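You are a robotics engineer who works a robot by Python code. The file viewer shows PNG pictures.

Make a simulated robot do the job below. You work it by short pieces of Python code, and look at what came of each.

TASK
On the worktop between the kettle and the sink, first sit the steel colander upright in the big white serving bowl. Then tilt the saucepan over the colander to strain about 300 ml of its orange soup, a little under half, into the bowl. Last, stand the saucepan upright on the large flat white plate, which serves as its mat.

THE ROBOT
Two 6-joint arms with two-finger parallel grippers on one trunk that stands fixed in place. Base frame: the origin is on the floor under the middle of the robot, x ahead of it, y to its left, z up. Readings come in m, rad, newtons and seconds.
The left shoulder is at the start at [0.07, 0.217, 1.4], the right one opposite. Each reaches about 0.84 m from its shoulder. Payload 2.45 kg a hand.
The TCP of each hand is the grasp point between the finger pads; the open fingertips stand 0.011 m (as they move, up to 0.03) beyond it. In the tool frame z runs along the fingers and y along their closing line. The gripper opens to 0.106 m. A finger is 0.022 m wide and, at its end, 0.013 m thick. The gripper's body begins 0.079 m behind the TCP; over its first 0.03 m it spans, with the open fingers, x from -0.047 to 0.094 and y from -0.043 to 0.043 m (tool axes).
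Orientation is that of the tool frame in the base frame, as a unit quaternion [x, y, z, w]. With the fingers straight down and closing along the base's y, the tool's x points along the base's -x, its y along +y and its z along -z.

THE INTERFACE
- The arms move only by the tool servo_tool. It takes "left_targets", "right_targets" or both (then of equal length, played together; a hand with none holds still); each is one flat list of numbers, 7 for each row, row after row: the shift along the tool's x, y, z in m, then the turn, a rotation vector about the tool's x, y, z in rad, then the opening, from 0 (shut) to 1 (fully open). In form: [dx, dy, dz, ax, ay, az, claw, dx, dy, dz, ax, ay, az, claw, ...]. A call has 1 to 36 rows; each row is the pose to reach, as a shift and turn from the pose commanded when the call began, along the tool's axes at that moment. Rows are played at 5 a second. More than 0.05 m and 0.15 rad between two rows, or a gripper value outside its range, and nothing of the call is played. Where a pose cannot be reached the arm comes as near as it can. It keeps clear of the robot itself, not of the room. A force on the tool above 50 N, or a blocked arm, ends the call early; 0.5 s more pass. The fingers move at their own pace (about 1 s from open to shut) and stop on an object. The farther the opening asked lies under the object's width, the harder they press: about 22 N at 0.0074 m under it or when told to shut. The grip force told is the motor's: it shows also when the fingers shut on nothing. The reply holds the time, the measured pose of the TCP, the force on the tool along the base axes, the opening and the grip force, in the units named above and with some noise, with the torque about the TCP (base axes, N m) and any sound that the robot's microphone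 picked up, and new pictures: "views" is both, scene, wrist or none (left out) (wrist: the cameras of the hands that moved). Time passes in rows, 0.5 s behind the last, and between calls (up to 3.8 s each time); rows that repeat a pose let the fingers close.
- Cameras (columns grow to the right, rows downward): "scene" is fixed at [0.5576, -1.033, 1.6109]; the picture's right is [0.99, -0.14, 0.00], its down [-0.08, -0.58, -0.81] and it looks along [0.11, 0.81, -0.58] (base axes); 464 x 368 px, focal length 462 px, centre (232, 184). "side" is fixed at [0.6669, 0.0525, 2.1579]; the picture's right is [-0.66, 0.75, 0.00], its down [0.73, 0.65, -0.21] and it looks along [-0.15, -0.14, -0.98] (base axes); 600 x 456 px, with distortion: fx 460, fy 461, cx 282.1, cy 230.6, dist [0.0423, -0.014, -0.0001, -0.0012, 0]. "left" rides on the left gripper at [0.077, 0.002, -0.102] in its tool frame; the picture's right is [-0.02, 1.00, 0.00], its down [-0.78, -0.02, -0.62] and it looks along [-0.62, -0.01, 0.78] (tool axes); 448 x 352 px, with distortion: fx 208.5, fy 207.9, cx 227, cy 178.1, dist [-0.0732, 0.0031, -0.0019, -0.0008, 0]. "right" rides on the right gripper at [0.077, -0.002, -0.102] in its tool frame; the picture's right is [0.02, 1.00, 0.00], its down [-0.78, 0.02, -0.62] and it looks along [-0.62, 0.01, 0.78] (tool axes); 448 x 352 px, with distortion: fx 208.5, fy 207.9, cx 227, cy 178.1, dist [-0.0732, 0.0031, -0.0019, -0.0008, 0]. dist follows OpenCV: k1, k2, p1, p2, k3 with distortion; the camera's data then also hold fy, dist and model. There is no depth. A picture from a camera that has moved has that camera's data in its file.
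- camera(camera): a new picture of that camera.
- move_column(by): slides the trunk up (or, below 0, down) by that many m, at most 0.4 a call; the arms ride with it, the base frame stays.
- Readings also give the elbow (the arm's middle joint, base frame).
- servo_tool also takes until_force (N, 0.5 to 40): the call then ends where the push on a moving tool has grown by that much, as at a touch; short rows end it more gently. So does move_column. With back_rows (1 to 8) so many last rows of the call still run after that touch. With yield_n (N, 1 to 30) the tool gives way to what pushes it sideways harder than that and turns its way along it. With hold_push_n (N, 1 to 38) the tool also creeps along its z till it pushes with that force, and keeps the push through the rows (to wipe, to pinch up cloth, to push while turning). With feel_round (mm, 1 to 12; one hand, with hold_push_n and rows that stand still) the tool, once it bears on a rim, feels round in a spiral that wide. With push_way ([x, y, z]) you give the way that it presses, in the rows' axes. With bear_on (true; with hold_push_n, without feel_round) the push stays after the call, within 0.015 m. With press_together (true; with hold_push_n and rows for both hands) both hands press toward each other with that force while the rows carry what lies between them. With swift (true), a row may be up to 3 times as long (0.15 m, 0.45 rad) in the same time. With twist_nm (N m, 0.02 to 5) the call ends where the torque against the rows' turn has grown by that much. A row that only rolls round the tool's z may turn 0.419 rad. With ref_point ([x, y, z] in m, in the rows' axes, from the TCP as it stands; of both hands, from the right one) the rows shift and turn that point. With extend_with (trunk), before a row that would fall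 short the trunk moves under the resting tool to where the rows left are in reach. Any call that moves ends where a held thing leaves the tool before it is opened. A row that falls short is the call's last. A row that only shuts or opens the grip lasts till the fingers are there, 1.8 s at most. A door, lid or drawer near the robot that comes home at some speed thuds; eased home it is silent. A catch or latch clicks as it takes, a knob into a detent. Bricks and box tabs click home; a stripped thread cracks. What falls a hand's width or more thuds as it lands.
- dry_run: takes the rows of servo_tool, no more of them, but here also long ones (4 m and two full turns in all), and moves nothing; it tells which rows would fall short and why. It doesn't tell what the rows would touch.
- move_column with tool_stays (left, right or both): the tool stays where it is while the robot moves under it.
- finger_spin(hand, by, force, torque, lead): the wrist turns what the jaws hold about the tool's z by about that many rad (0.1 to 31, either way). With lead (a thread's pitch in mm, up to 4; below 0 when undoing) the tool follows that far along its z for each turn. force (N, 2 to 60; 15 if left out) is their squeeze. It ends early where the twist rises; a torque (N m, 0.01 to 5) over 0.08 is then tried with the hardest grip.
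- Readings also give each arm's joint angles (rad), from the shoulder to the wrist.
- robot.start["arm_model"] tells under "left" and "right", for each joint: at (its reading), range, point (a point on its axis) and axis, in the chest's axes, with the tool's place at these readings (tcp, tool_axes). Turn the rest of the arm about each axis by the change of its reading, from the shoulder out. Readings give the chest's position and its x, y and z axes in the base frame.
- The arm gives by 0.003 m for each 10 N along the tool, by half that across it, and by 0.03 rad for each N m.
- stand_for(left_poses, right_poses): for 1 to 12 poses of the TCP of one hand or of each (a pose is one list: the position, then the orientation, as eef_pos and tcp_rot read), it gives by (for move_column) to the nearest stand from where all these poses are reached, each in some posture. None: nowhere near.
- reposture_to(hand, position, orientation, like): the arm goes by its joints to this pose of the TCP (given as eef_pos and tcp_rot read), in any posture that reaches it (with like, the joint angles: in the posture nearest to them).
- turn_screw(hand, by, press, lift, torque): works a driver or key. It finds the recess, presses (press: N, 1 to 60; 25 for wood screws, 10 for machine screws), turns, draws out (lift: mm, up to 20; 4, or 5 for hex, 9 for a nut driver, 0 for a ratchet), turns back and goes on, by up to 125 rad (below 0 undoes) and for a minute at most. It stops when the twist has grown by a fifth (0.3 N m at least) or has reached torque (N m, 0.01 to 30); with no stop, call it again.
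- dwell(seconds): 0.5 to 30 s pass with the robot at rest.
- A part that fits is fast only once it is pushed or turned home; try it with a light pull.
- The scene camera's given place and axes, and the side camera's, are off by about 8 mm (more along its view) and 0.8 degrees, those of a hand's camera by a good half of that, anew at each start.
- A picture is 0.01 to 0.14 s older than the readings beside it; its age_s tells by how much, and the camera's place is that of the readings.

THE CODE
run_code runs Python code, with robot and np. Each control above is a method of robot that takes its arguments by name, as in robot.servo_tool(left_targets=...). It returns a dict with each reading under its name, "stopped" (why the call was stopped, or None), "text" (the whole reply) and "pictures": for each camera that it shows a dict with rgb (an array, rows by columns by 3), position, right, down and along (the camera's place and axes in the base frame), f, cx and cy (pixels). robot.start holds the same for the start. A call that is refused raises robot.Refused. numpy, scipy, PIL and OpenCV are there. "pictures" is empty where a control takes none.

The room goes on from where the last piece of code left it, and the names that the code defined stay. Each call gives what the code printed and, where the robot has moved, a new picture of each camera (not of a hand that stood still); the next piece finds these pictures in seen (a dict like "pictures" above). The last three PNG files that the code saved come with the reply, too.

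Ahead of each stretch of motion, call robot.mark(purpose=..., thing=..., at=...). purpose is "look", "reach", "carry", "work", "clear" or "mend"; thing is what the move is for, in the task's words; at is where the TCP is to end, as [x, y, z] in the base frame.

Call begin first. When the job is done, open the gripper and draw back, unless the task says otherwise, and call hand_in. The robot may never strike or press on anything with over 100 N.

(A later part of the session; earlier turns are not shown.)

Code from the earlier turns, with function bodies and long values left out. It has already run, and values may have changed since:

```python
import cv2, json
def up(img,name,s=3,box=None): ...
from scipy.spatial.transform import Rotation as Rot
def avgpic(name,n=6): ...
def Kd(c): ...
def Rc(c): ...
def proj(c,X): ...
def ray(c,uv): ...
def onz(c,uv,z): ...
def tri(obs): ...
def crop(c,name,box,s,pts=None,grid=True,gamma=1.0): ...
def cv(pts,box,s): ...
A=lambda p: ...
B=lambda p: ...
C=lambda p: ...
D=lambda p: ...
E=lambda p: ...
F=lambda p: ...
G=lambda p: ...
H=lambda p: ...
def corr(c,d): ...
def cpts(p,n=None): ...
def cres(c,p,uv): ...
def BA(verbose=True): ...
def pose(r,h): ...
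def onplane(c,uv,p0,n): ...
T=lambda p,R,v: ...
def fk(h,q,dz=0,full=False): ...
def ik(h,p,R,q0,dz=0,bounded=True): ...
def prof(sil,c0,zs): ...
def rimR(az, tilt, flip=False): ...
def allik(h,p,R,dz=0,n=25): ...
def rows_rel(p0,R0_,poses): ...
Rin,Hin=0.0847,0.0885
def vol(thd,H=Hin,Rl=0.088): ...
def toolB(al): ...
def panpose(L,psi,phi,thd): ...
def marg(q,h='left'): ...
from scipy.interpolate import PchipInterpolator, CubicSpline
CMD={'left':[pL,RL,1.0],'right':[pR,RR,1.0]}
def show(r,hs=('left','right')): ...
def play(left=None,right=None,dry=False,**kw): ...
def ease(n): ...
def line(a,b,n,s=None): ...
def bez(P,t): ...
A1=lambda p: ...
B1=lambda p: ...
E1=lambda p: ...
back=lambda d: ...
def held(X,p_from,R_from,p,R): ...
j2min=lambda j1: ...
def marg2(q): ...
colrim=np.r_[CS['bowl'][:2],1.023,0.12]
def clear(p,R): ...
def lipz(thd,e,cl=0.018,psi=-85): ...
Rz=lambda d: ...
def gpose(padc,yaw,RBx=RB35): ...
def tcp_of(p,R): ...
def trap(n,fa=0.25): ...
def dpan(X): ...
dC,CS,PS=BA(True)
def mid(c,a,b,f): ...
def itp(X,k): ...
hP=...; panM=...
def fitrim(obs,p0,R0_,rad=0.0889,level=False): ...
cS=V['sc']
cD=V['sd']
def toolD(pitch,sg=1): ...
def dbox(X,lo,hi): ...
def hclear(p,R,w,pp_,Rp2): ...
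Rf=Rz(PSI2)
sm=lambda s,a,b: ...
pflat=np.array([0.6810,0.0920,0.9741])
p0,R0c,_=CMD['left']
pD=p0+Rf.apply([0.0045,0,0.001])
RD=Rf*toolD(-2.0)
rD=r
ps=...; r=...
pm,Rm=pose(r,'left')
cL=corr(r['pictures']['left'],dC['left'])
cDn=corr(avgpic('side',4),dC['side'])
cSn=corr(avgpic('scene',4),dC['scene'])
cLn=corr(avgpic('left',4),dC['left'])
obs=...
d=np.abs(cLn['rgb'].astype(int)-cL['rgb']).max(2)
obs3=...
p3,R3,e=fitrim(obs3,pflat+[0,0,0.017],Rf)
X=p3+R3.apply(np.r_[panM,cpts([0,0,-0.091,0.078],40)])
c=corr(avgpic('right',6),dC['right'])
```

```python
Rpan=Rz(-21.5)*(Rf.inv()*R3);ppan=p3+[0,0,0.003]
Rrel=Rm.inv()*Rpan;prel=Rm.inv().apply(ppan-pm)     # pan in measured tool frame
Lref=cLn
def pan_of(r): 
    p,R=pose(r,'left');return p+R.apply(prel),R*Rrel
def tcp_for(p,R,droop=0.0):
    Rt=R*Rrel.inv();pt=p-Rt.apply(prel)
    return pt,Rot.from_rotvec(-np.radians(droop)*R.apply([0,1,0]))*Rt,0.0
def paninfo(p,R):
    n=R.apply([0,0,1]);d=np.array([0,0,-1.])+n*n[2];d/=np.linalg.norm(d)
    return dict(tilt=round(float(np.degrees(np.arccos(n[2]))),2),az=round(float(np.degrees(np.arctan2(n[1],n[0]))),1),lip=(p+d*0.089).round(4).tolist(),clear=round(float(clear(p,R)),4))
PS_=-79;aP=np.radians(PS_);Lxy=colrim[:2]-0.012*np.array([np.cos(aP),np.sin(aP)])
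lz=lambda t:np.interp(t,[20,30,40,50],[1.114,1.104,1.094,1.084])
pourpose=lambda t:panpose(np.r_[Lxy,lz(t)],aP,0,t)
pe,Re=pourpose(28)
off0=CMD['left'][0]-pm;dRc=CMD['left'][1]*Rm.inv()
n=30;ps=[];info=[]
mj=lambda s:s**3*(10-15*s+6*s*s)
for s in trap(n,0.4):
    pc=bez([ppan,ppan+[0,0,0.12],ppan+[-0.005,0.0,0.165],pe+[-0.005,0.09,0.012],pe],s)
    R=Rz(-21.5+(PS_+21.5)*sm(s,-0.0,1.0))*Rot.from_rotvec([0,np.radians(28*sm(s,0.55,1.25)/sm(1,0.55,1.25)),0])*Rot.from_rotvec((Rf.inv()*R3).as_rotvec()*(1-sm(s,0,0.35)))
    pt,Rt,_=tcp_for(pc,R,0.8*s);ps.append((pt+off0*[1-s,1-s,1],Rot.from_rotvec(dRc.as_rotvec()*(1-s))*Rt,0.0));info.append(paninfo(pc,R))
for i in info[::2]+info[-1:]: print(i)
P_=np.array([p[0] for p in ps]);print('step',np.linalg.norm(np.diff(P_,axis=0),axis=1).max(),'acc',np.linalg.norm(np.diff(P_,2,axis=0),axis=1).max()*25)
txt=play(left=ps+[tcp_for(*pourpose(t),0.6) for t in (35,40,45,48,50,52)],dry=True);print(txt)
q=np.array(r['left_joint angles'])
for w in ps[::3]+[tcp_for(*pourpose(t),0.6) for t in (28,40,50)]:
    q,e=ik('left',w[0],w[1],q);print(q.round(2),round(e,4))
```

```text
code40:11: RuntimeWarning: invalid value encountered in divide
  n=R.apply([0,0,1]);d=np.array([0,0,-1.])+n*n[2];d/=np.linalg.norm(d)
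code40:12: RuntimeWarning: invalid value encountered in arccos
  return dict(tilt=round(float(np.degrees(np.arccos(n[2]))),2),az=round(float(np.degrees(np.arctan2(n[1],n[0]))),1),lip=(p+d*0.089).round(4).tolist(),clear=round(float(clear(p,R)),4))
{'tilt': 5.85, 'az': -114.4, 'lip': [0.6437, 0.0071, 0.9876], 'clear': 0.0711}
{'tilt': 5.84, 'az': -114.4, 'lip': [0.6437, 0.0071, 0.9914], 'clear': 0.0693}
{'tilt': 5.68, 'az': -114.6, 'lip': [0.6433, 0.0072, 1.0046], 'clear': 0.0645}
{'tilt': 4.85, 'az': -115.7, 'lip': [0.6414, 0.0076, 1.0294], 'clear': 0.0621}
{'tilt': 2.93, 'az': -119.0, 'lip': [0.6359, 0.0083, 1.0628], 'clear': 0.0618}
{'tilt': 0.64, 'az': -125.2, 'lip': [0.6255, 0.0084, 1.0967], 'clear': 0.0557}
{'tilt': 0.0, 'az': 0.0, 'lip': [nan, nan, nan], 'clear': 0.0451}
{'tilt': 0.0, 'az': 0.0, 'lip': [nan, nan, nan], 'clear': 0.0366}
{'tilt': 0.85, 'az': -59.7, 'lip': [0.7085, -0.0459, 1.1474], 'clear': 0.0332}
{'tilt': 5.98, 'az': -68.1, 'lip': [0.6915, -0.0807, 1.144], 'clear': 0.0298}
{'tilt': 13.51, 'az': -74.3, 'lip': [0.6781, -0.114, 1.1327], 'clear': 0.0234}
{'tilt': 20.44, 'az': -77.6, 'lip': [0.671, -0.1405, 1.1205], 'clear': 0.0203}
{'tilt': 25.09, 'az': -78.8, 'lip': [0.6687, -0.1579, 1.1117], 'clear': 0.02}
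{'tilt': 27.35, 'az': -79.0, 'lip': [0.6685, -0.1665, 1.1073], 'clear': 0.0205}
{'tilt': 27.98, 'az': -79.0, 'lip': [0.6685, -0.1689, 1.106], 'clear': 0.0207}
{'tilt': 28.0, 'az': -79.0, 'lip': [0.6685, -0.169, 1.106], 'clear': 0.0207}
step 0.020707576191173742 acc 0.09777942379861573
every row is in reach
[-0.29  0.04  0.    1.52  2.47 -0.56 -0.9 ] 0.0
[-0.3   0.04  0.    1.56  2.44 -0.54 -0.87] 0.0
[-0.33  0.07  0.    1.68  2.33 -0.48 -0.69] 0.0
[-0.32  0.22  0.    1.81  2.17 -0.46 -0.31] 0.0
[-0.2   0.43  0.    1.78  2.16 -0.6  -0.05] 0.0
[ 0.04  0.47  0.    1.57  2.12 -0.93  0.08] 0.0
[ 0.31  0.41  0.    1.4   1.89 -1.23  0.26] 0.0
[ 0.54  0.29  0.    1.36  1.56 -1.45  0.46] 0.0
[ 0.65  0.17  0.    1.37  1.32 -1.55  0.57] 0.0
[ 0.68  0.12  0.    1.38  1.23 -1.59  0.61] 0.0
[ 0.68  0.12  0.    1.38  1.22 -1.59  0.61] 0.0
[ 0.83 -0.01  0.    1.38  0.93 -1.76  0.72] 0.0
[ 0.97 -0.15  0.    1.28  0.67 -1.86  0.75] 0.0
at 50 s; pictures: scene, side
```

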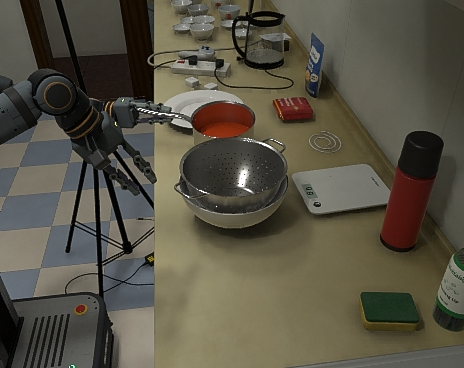

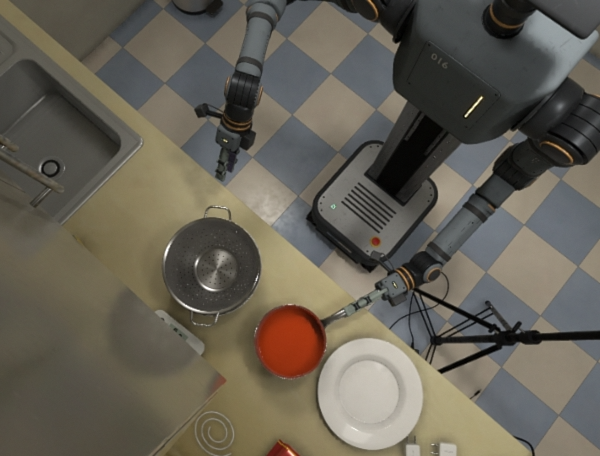

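```python
robot.mark(purpose='carry',thing='saucepan',at=ps[-1][0].tolist())
r=play(left=ps,views='both');show(r,['left'])
rw=robot.dwell(seconds=2.5);show(rw,['left'])
def look(r):
    global cLn,cSn,cDn,cRn
    p,R=pan_of(r);print(paninfo(p,R));X=p+R.apply(panM[:72])
    cLn=corr(avgpic('left',3),dC['left']);cSn=corr(avgpic('scene',3),dC['scene']);cDn=corr(avgpic('side',3),dC['side']);cRn=corr(avgpic('right',3),dC['right'])
    im=np.hstack([Lref['rgb'][0:320,130:350],cLn['rgb'][0:320,130:350]]);up(im,'a.png',3)
    crop(cSn,'b.png',(150,50,320,240),7,proj(cSn,X),gamma=0.8)
    crop(cDn,'c.png',(150,195,330,375),7,proj(cDn,X),gamma=0.8)
    return p,R
p,R=look(rw)
```

```text
t 56.6 stopped None chest [0.0074, -0.0012, 1.399]
left {'eef_pos': [0.6241, 0.0686, 1.2304], 'tcp_rot': [-0.129, 0.824, -0.549, 0.061], 'ft_force': [0.3, 0.0, -12.3], 'torque': [1.64, 0.42, -0.01], 'width': 0.0219, 'grip_force': 20.6, 'joint angles': [0.649, 0.122, 0.0, 1.442, 1.216, -1.567, 0.611], 'elbow': [0.2712, 0.2558, 1.179]}
  > left joints allow a turn about the tool's z of: [3.491, -2.269]
t 59.7 stopped None chest [0.0074, -0.0013, 1.399]
left {'eef_pos': [0.624, 0.0686, 1.2304], 'tcp_rot': [-0.129, 0.824, -0.549, 0.061], 'ft_force': [0.4, -0.4, -12.6], 'mean force': [-0.18, 0.08, -12.7], 'torque': [1.64, 0.45, 0.02], 'width': 0.0219, 'grip_force': 20.7, 'joint angles': [0.649, 0.122, 0.0, 1.44, 1.216, -1.567, 0.611], 'elbow': [0.2712, 0.2558, 1.179]}
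{'tilt': 27.3, 'az': -81.7, 'lip': [0.6707, -0.1693, 1.1117], 'clear': 0.0252}
at 60 s; pictures: scene, left, side, a.png, b.png, c.png
```

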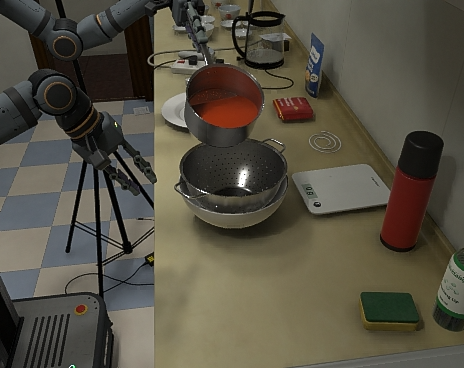

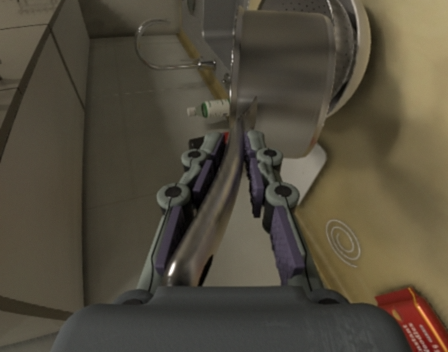

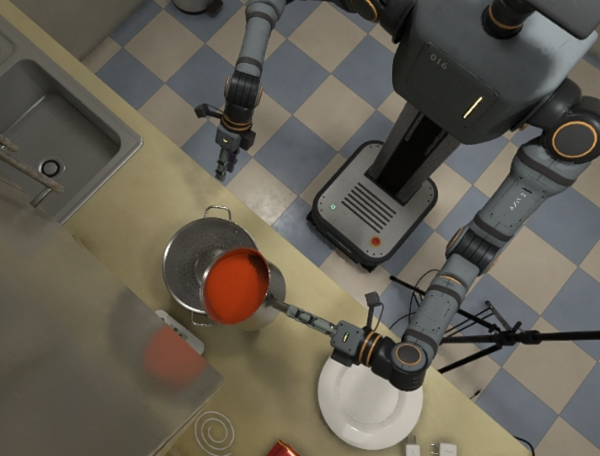

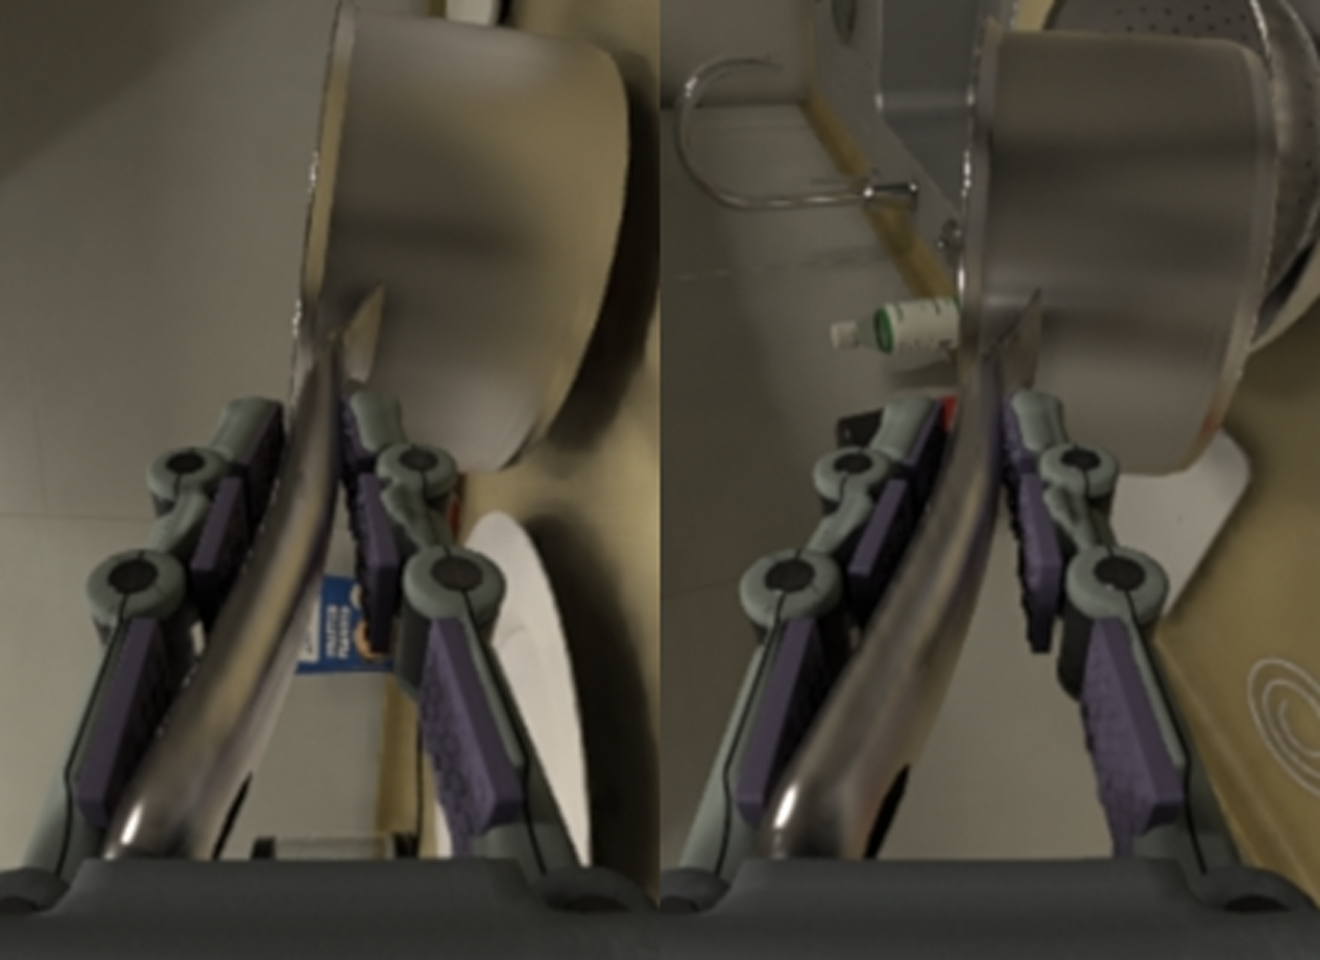

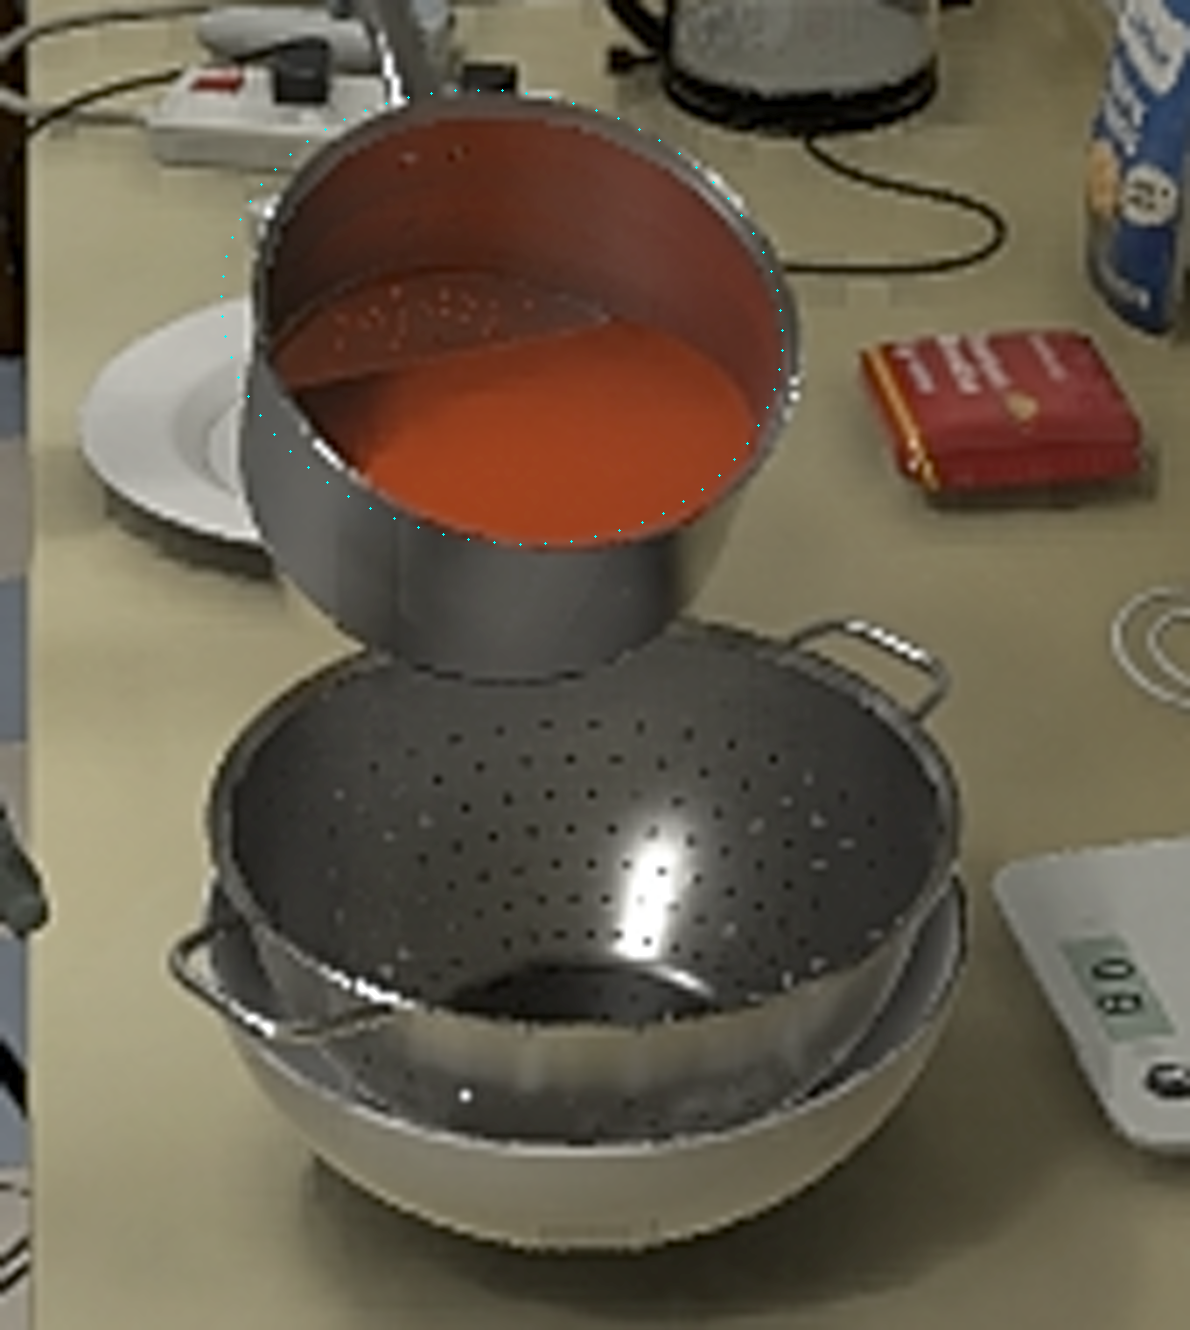

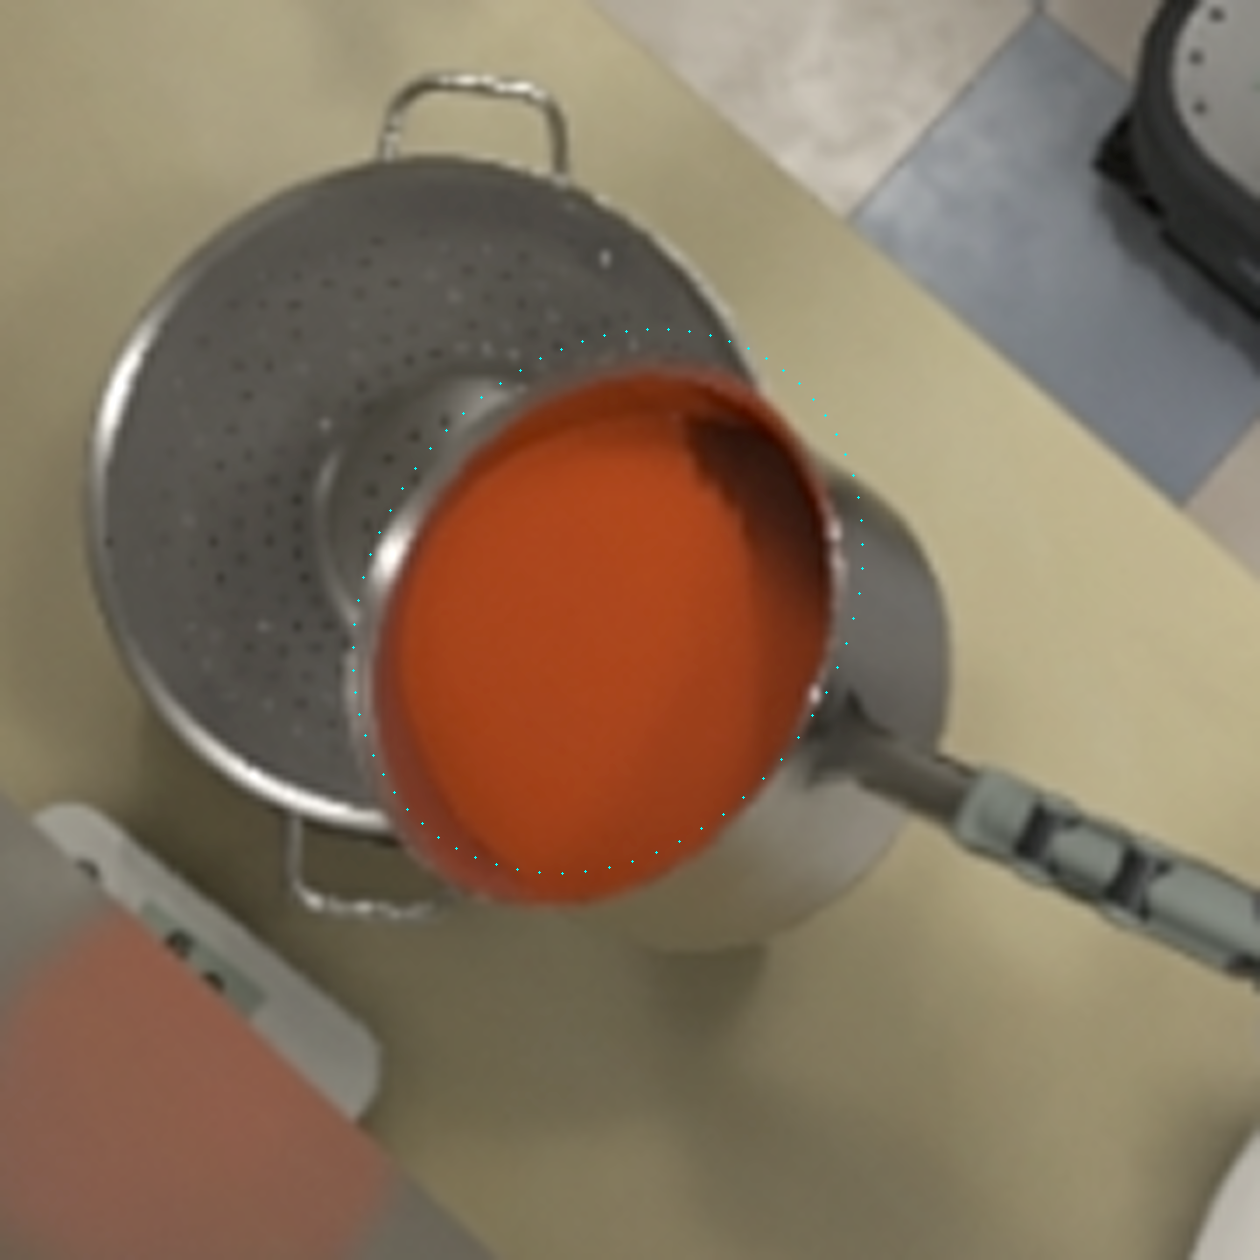

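```python
Bs=lambda p:cv(p,(150,50),7);Cs=lambda p:cv(p,(150,195),7)
obs=[(cS,Bs([(249,290),(275,200),(350,125),(490,90),(620,118),(730,190),(790,280),(802,360),(775,450),(700,520),(570,552),(440,528),(330,460),(268,375)])),
 (cD,Cs([(349,700),(365,590),(420,485),(520,400),(660,360),(760,388),(820,460),(844,560),(825,690),(760,795),(670,875),(550,908),(450,885),(380,810)]))]
p4,R4,e=fitrim(obs,p,R);print(p4-p,np.degrees((R.inv()*R4).as_rotvec()),e,paninfo(p4,R4))
pm,Rm=pose(rw,'left');print('in tool',Rm.inv().apply(p4-pm),Rm.inv().apply(R4.apply([0,0,1])))
# soup line on the pan's bottom
for Hb in (0.087,0.089,0.091):
    X=onplane(cS,Bs([(290,388),(400,364),(500,343),(605,320)]),p4+R4.apply([0,0,-Hb]),R4.apply([0,0,1]));print(Hb,X[:,2])
gx,gy=np.meshgrid(np.linspace(-Rin,Rin,301),np.linspace(-Rin,Rin,301));rr=np.hypot(gx,gy);msk=rr<Rin
def volz(p,R,zl,Hb=0.089,fil=0.008):
    M=R.as_matrix();zs=(zl-p[2]-M[2,0]*gx-M[2,1]*gy)/M[2,2]
    zb=-Hb+np.where(rr>Rin-fil,fil-np.sqrt(np.maximum(fil**2-(rr-Rin+fil)**2,0)),0)
    h=np.clip(zs-zb,0,None)*msk;dA=(gx[0,1]-gx[0,0])**2;Vv=h.sum()*dA
    c=np.array([(h*gx).sum(),(h*gy).sum(),(h*(zb+h/2)).sum()])/h.sum()
    return Vv*1e6,p+R.apply(c)
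X=onplane(cS,Bs([(290,388),(400,364),(500,343),(605,320)]),p4+R4.apply([0,0,-0.089]),R4.apply([0,0,1]))
print(volz(p4,R4,X[:,2].mean()),'level:',volz(np.array([0,0,0.9742]),Rz(0),0.9162))
for t in range(30,52,2):
    pp_,RR_=pourpose(t);print(t,round(volz(pp_,RR_,lz(t))[0]),round(volz(pp_,RR_,lz(t)+0.003)[0]),end='; ')
up(np.hstack([Lref['rgb'][225:300,150:240],cLn['rgb'][225:300,150:240],seen['left']['rgb'][225:300,150:240],r['pictures']['left']['rgb'][225:300,150:240]]),'a.png',4)
crop(cRn,'c.png',(20,40,220,300),5,None,gamma=0.7)
```

```text
[ 0.0091  0.0038 -0.0043] [-2.5685  1.9267 -1.396 ] 0.3129097639212756 {'tilt': 29.17, 'az': -76.2, 'lip': [0.687, -0.1627, 1.1049], 'clear': 0.0155}
in tool [-0.0024  0.0123  0.1812] [ 0.0564 -0.9926  0.108 ]
0.087 [1.0946 1.0953 1.0958 1.0966]
0.089 [1.0935 1.0942 1.0947 1.0955]
0.091 [1.0924 1.0931 1.0936 1.0944]
(np.float64(640.2912010954684), array([ 0.6673, -0.0829,  1.0749])) level: (np.float64(691.3495336392931), array([0.    , 0.    , 0.9008]))
30 849 922; 32 770 841; 34 698 765; 36 632 696; 38 572 632; 40 518 575; 42 468 522; 44 423 473; 46 381 429; 48 343 388; 50 308 351;
at 60 s; pictures: a.png, c.png
```

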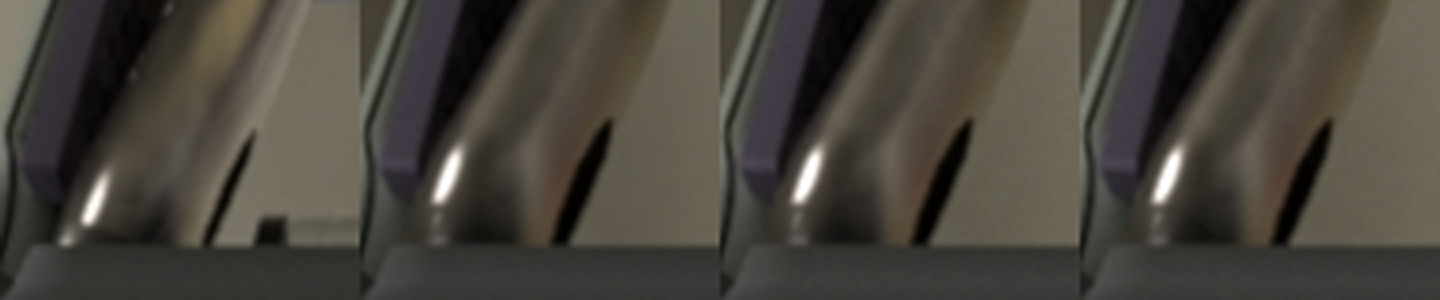

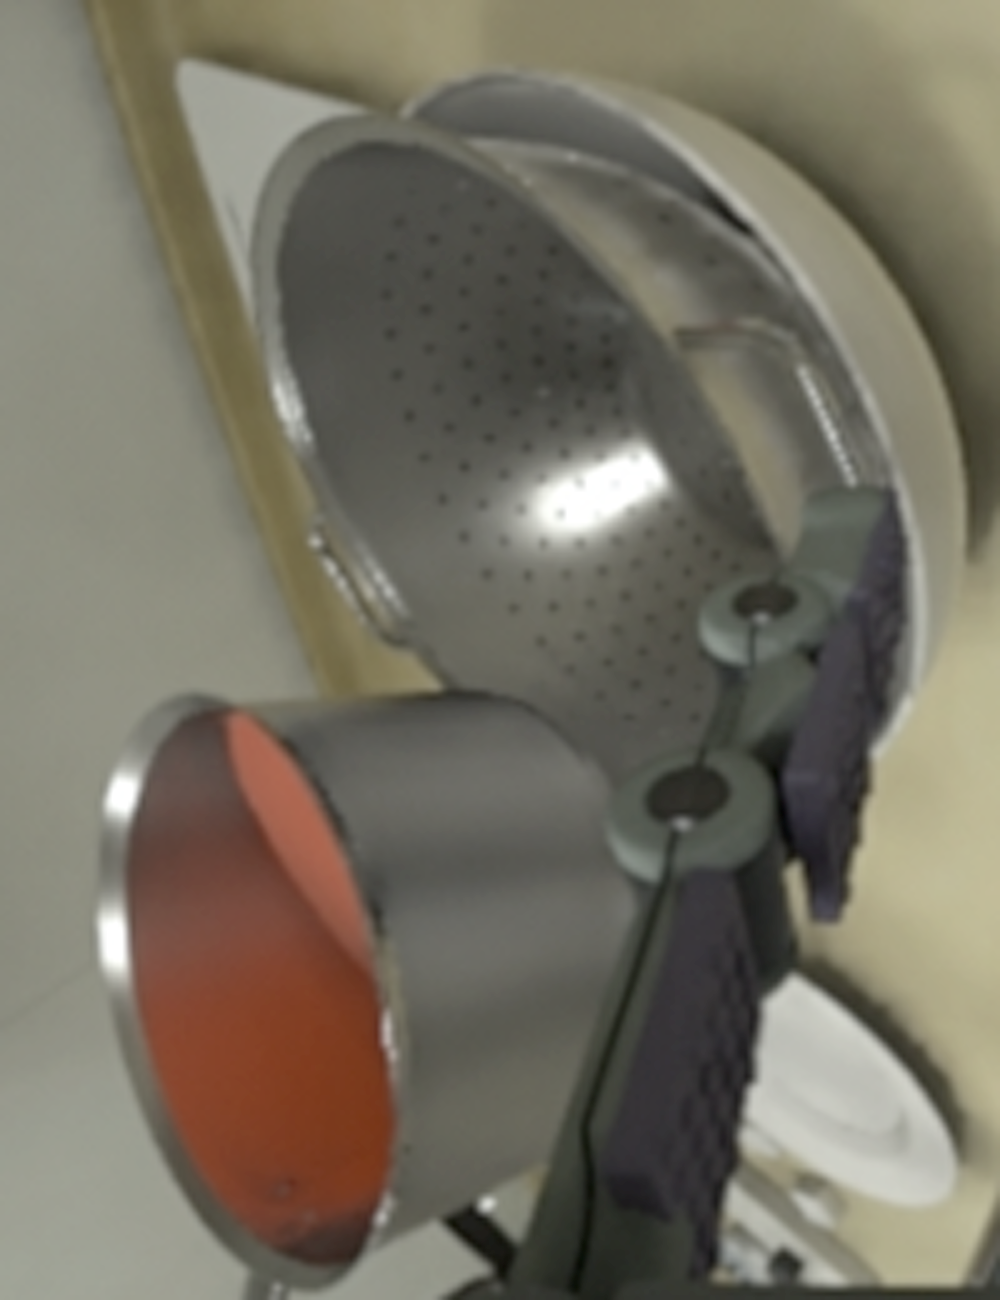

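```python
W0=-rw['left_mean force'][2];M0=np.hypot(1.64,0.435)
# pan in the hand, anew (handle along the fingers)
nz=Rm.inv().apply(R4.apply([0,0,1]));hx_=np.array([-0.0024,0,0.15]);hx_-=nz*(hx_@nz);hx_/=np.linalg.norm(hx_)
Rrel=Rot.from_matrix(np.c_[hx_,np.cross(nz,hx_),nz]);prel=Rm.inv().apply(p4-pm);Lref2=cLn
def tiltrows(t0,t1,n,s=None):
    out=[];a=tcp_for(*pourpose(t0),0.3);dp=CMD['left'][0]-a[0];dr=(CMD['left'][1]*a[1].inv()).as_rotvec()
    for i,u in enumerate(trap(n,0.25) if s is None else s):
        b=tcp_for(*pourpose(t0+(t1-t0)*u),0.3);k=1-sm((i+1)/n,0,0.45)
        out.append((b[0]+dp*k,Rot.from_rotvec(dr*k)*b[1],0.0))
    print('blend',dp,np.degrees(dr));return out
tt=PchipInterpolator([0,1,7,20,22],[29.2,29.6,34.5,42.6,43])(np.arange(1,23))
ps=tiltrows(29.2,43,22,(tt-29.2)/(43-29.2))
txt=play(left=ps+[tcp_for(*pourpose(t),0.3) for t in (46,48,50)],dry=True);print(txt)
if 'every row' in txt:
    robot.mark(purpose='work',thing='saucepan',at=tcp_for(*pourpose(47),0.3)[0].tolist())
    r=play(left=ps,views='both');show(r,['left']);rs=r
    rw=robot.dwell(seconds=2.0);show(rw,['left'])
    Lref=Lref2;p,R=look(rw)
    up(np.hstack([rs['pictures']['scene']['rgb'][50:240,160:300],cSn['rgb'][50:240,160:300]]),'b.png',5)
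```

```text
blend [ 0.0002  0.0014 -0.0009] [0.1463 0.9267 3.6532]
every row is in reach
t 65.0 stopped None chest [0.0073, -0.0016, 1.399]
left {'eef_pos': [0.6322, 0.0297, 1.2694], 'tcp_rot': [-0.11, 0.885, -0.452, 0.021], 'ft_force': [0.5, -0.5, -11.2], 'torque': [1.14, 0.18, -0.01], 'width': 0.0219, 'grip_force': 20.7, 'joint angles': [0.887, -0.031, 0.0, 1.319, 0.929, -1.803, 0.693], 'elbow': [0.3208, 0.2054, 1.2312]}
  > left joints allow a turn about the tool's z of: [3.665, -2.269]
t 68.0 stopped None chest [0.0073, -0.0016, 1.399]
left {'eef_pos': [0.6322, 0.0306, 1.2692], 'tcp_rot': [-0.11, 0.885, -0.452, 0.021], 'ft_force': [-0.3, 0.1, -11.3], 'mean force': [-0.05, 0.26, -11.43], 'torque': [1.15, 0.16, 0.03], 'width': 0.0219, 'grip_force': 20.6, 'joint angles': [0.885, -0.03, 0.0, 1.319, 0.932, -1.801, 0.691], 'elbow': [0.3186, 0.207, 1.2333]}
{'tilt': 42.41, 'az': -78.5, 'lip': [0.6702, -0.1704, 1.0921], 'clear': 0.0211}
at 77 s; pictures: scene, left, side, a.png, c.png, b.png
```

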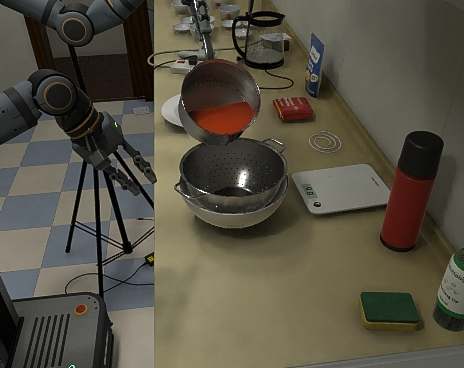

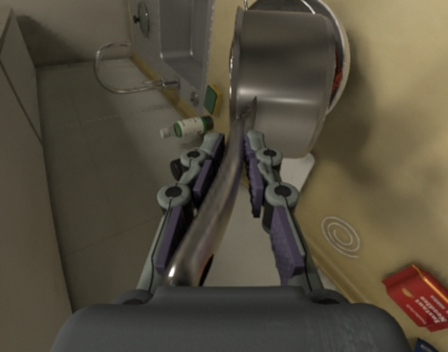

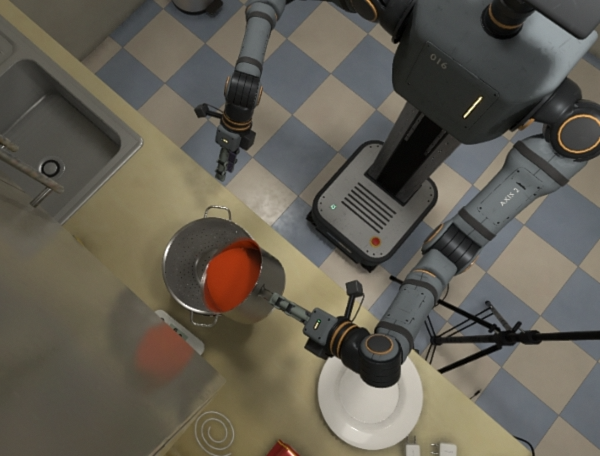

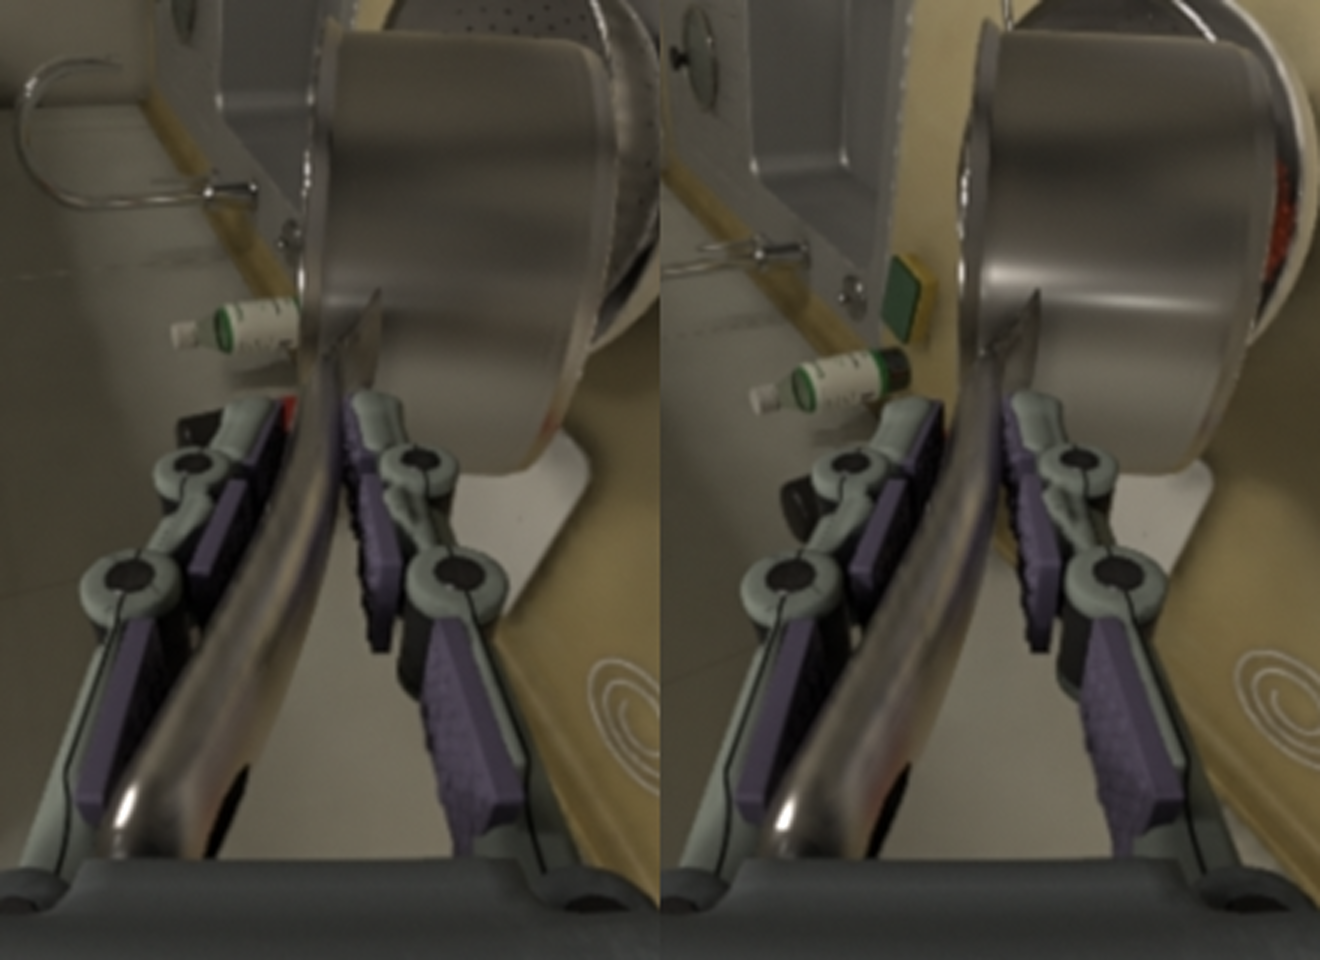

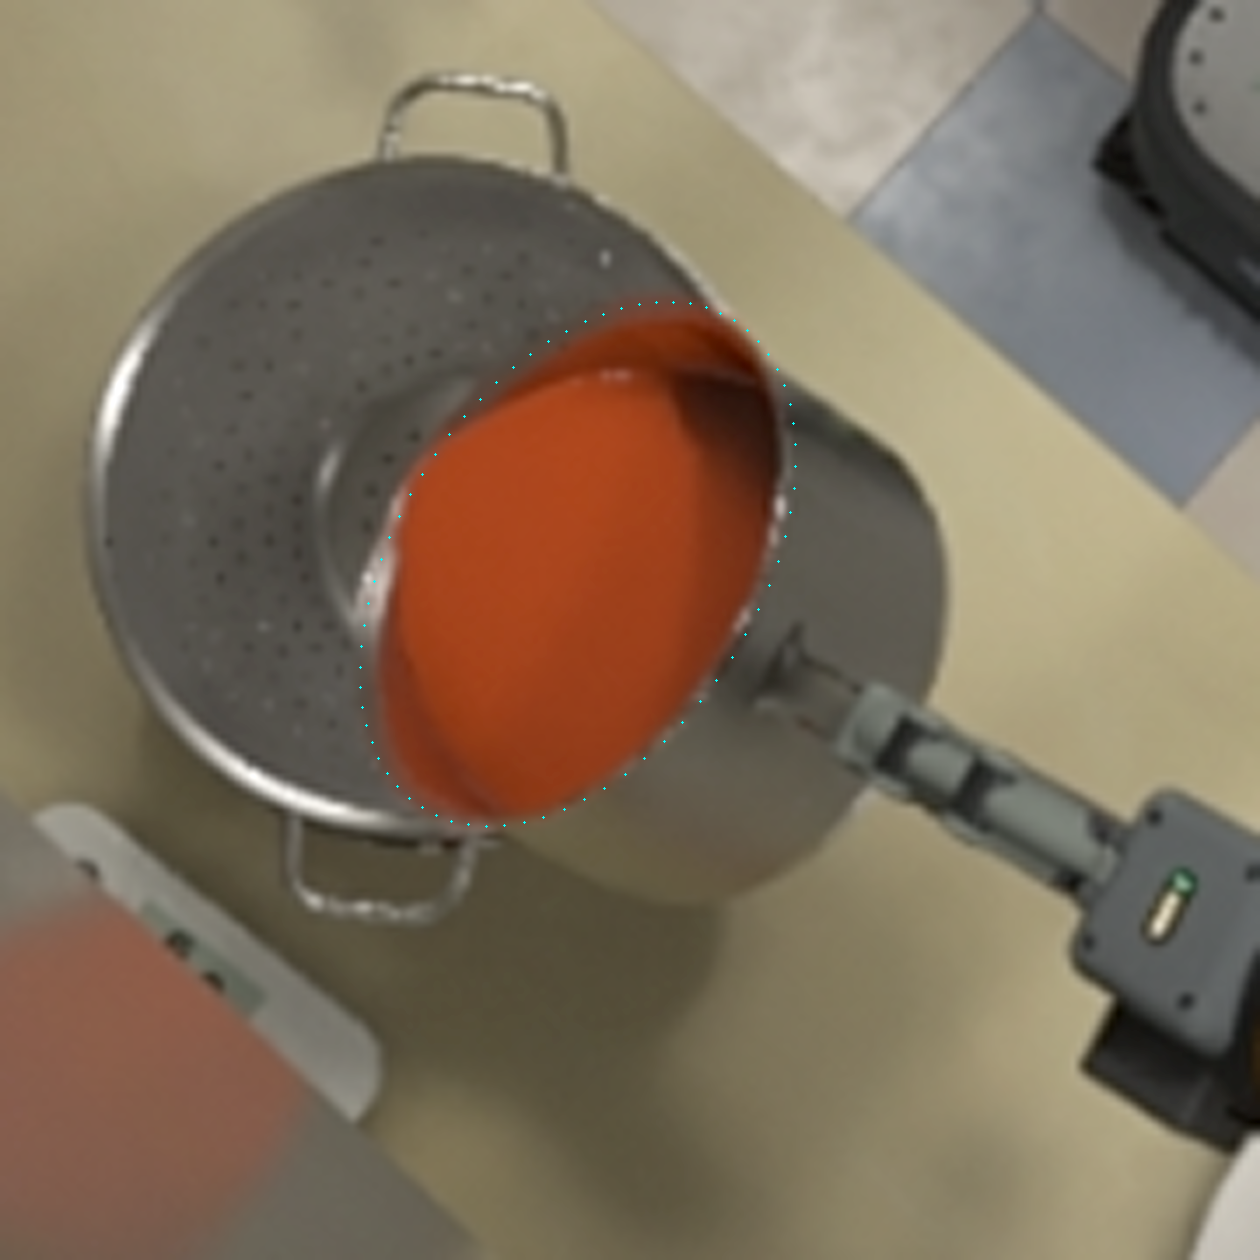

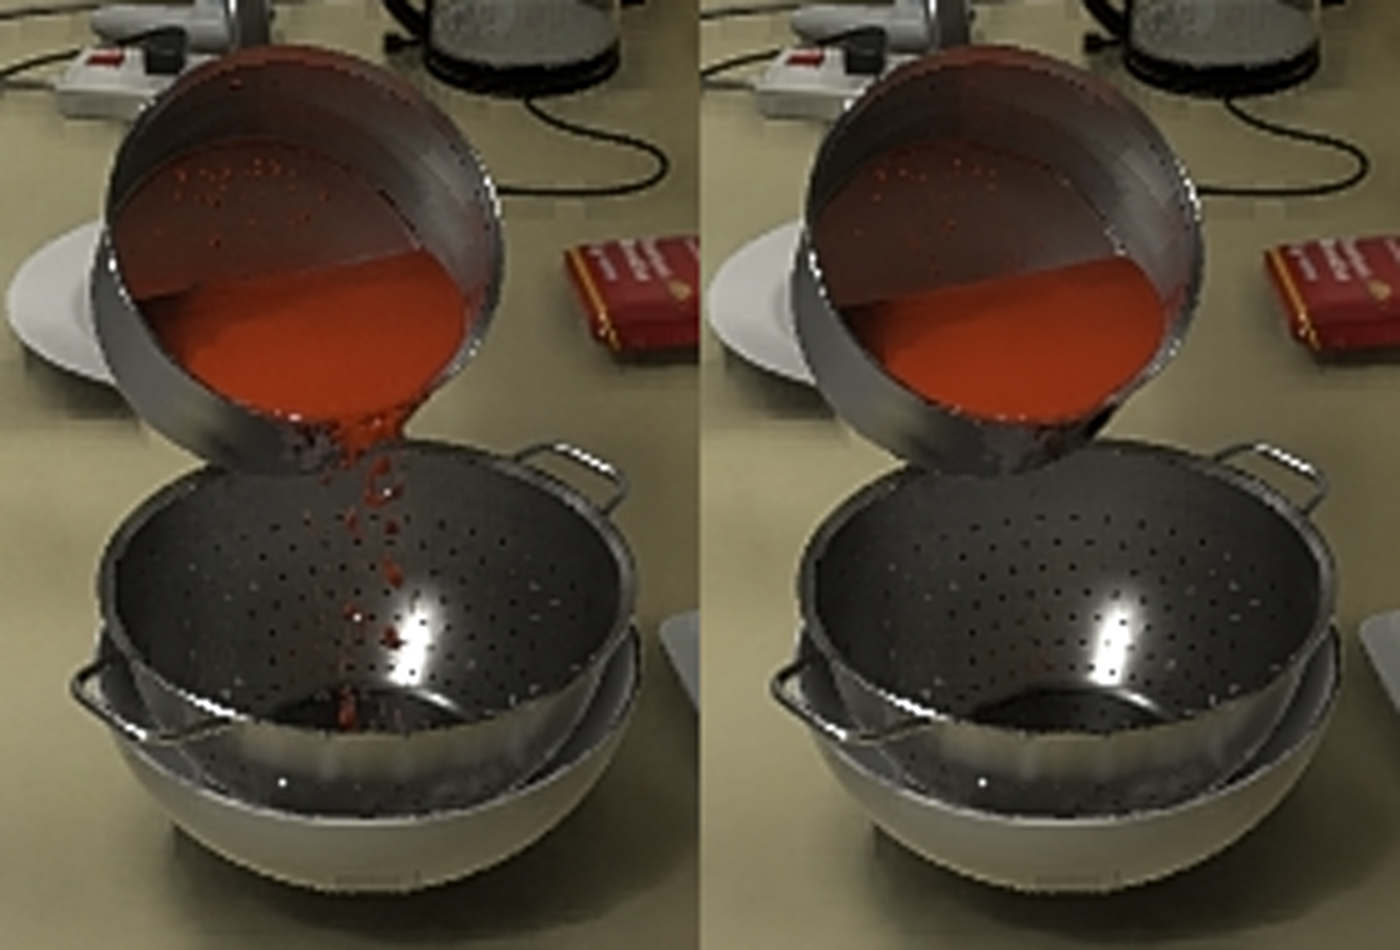

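```python
def soupline(c,p,R,Hb=0.089):
    img=c['rgb'].astype(np.float32);f=img[...,0]-0.5*(img[...,1]+img[...,2]);out=[]
    xs_=np.linspace(-0.07,0.05,241)
    for y in np.linspace(-0.005,0.045,11):
        X=p+R.apply(np.c_[xs_,np.full(241,y),np.full(241,-Hb)]);uv=(proj(c,X)-0.5).astype(np.float32)
        v=cv2.remap(f,uv[:,0][None],uv[:,1][None],cv2.INTER_LINEAR)[0]
        g=np.convolve(v,np.r_[np.ones(8),0,-np.ones(8)],'same');g[:10]=0;g[-10:]=0;out.append(X[g.argmax()])
    return np.array(out)
cS2=corr(seen['scene'],dC['scene']);cD2=corr(seen['side'],dC['side'])
for nm,c in (('end of tilt',corr(rs['pictures']['scene'],dC['scene'])),('after dwell',cSn),('now',cS2)):
    X=soupline(c,p,R);print(nm,np.median(X[:,2]),X[:,2].std(),volz(p,R,np.median(X[:,2])),R.inv().apply(X-p)[5])
print(paninfo(p,R))
crop(cS2,'b.png',(150,50,320,240),7,proj(cS2,np.r_[p+R.apply(panM[:72]),X]),gamma=0.8)
crop(seen['left'],'a.png',(220,0,380,170),7,None,gamma=0.7)
crop(cRn,'c.png',(20,40,220,300),5,None,gamma=0.7)
```

```text
end of tilt 1.0972132544256794 0.0004216134858613639 (np.float64(550.2708460551836), array([ 0.6553, -0.097 ,  1.0772])) [-0.0165  0.02   -0.089 ]
after dwell 1.095413519674461 0.00023951507443554818 (np.float64(516.8679095812647), array([ 0.6554, -0.0972,  1.076 ])) [-0.0135  0.02   -0.089 ]
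now 1.0947676103157185 0.00026830997911032385 (np.float64(505.1441158774829), array([ 0.6554, -0.0973,  1.0755])) [-0.0125  0.02   -0.089 ]
{'tilt': 42.41, 'az': -78.5, 'lip': [0.6702, -0.1704, 1.0921], 'clear': 0.0211}
at 77 s; pictures: b.png, a.png, c.png
```

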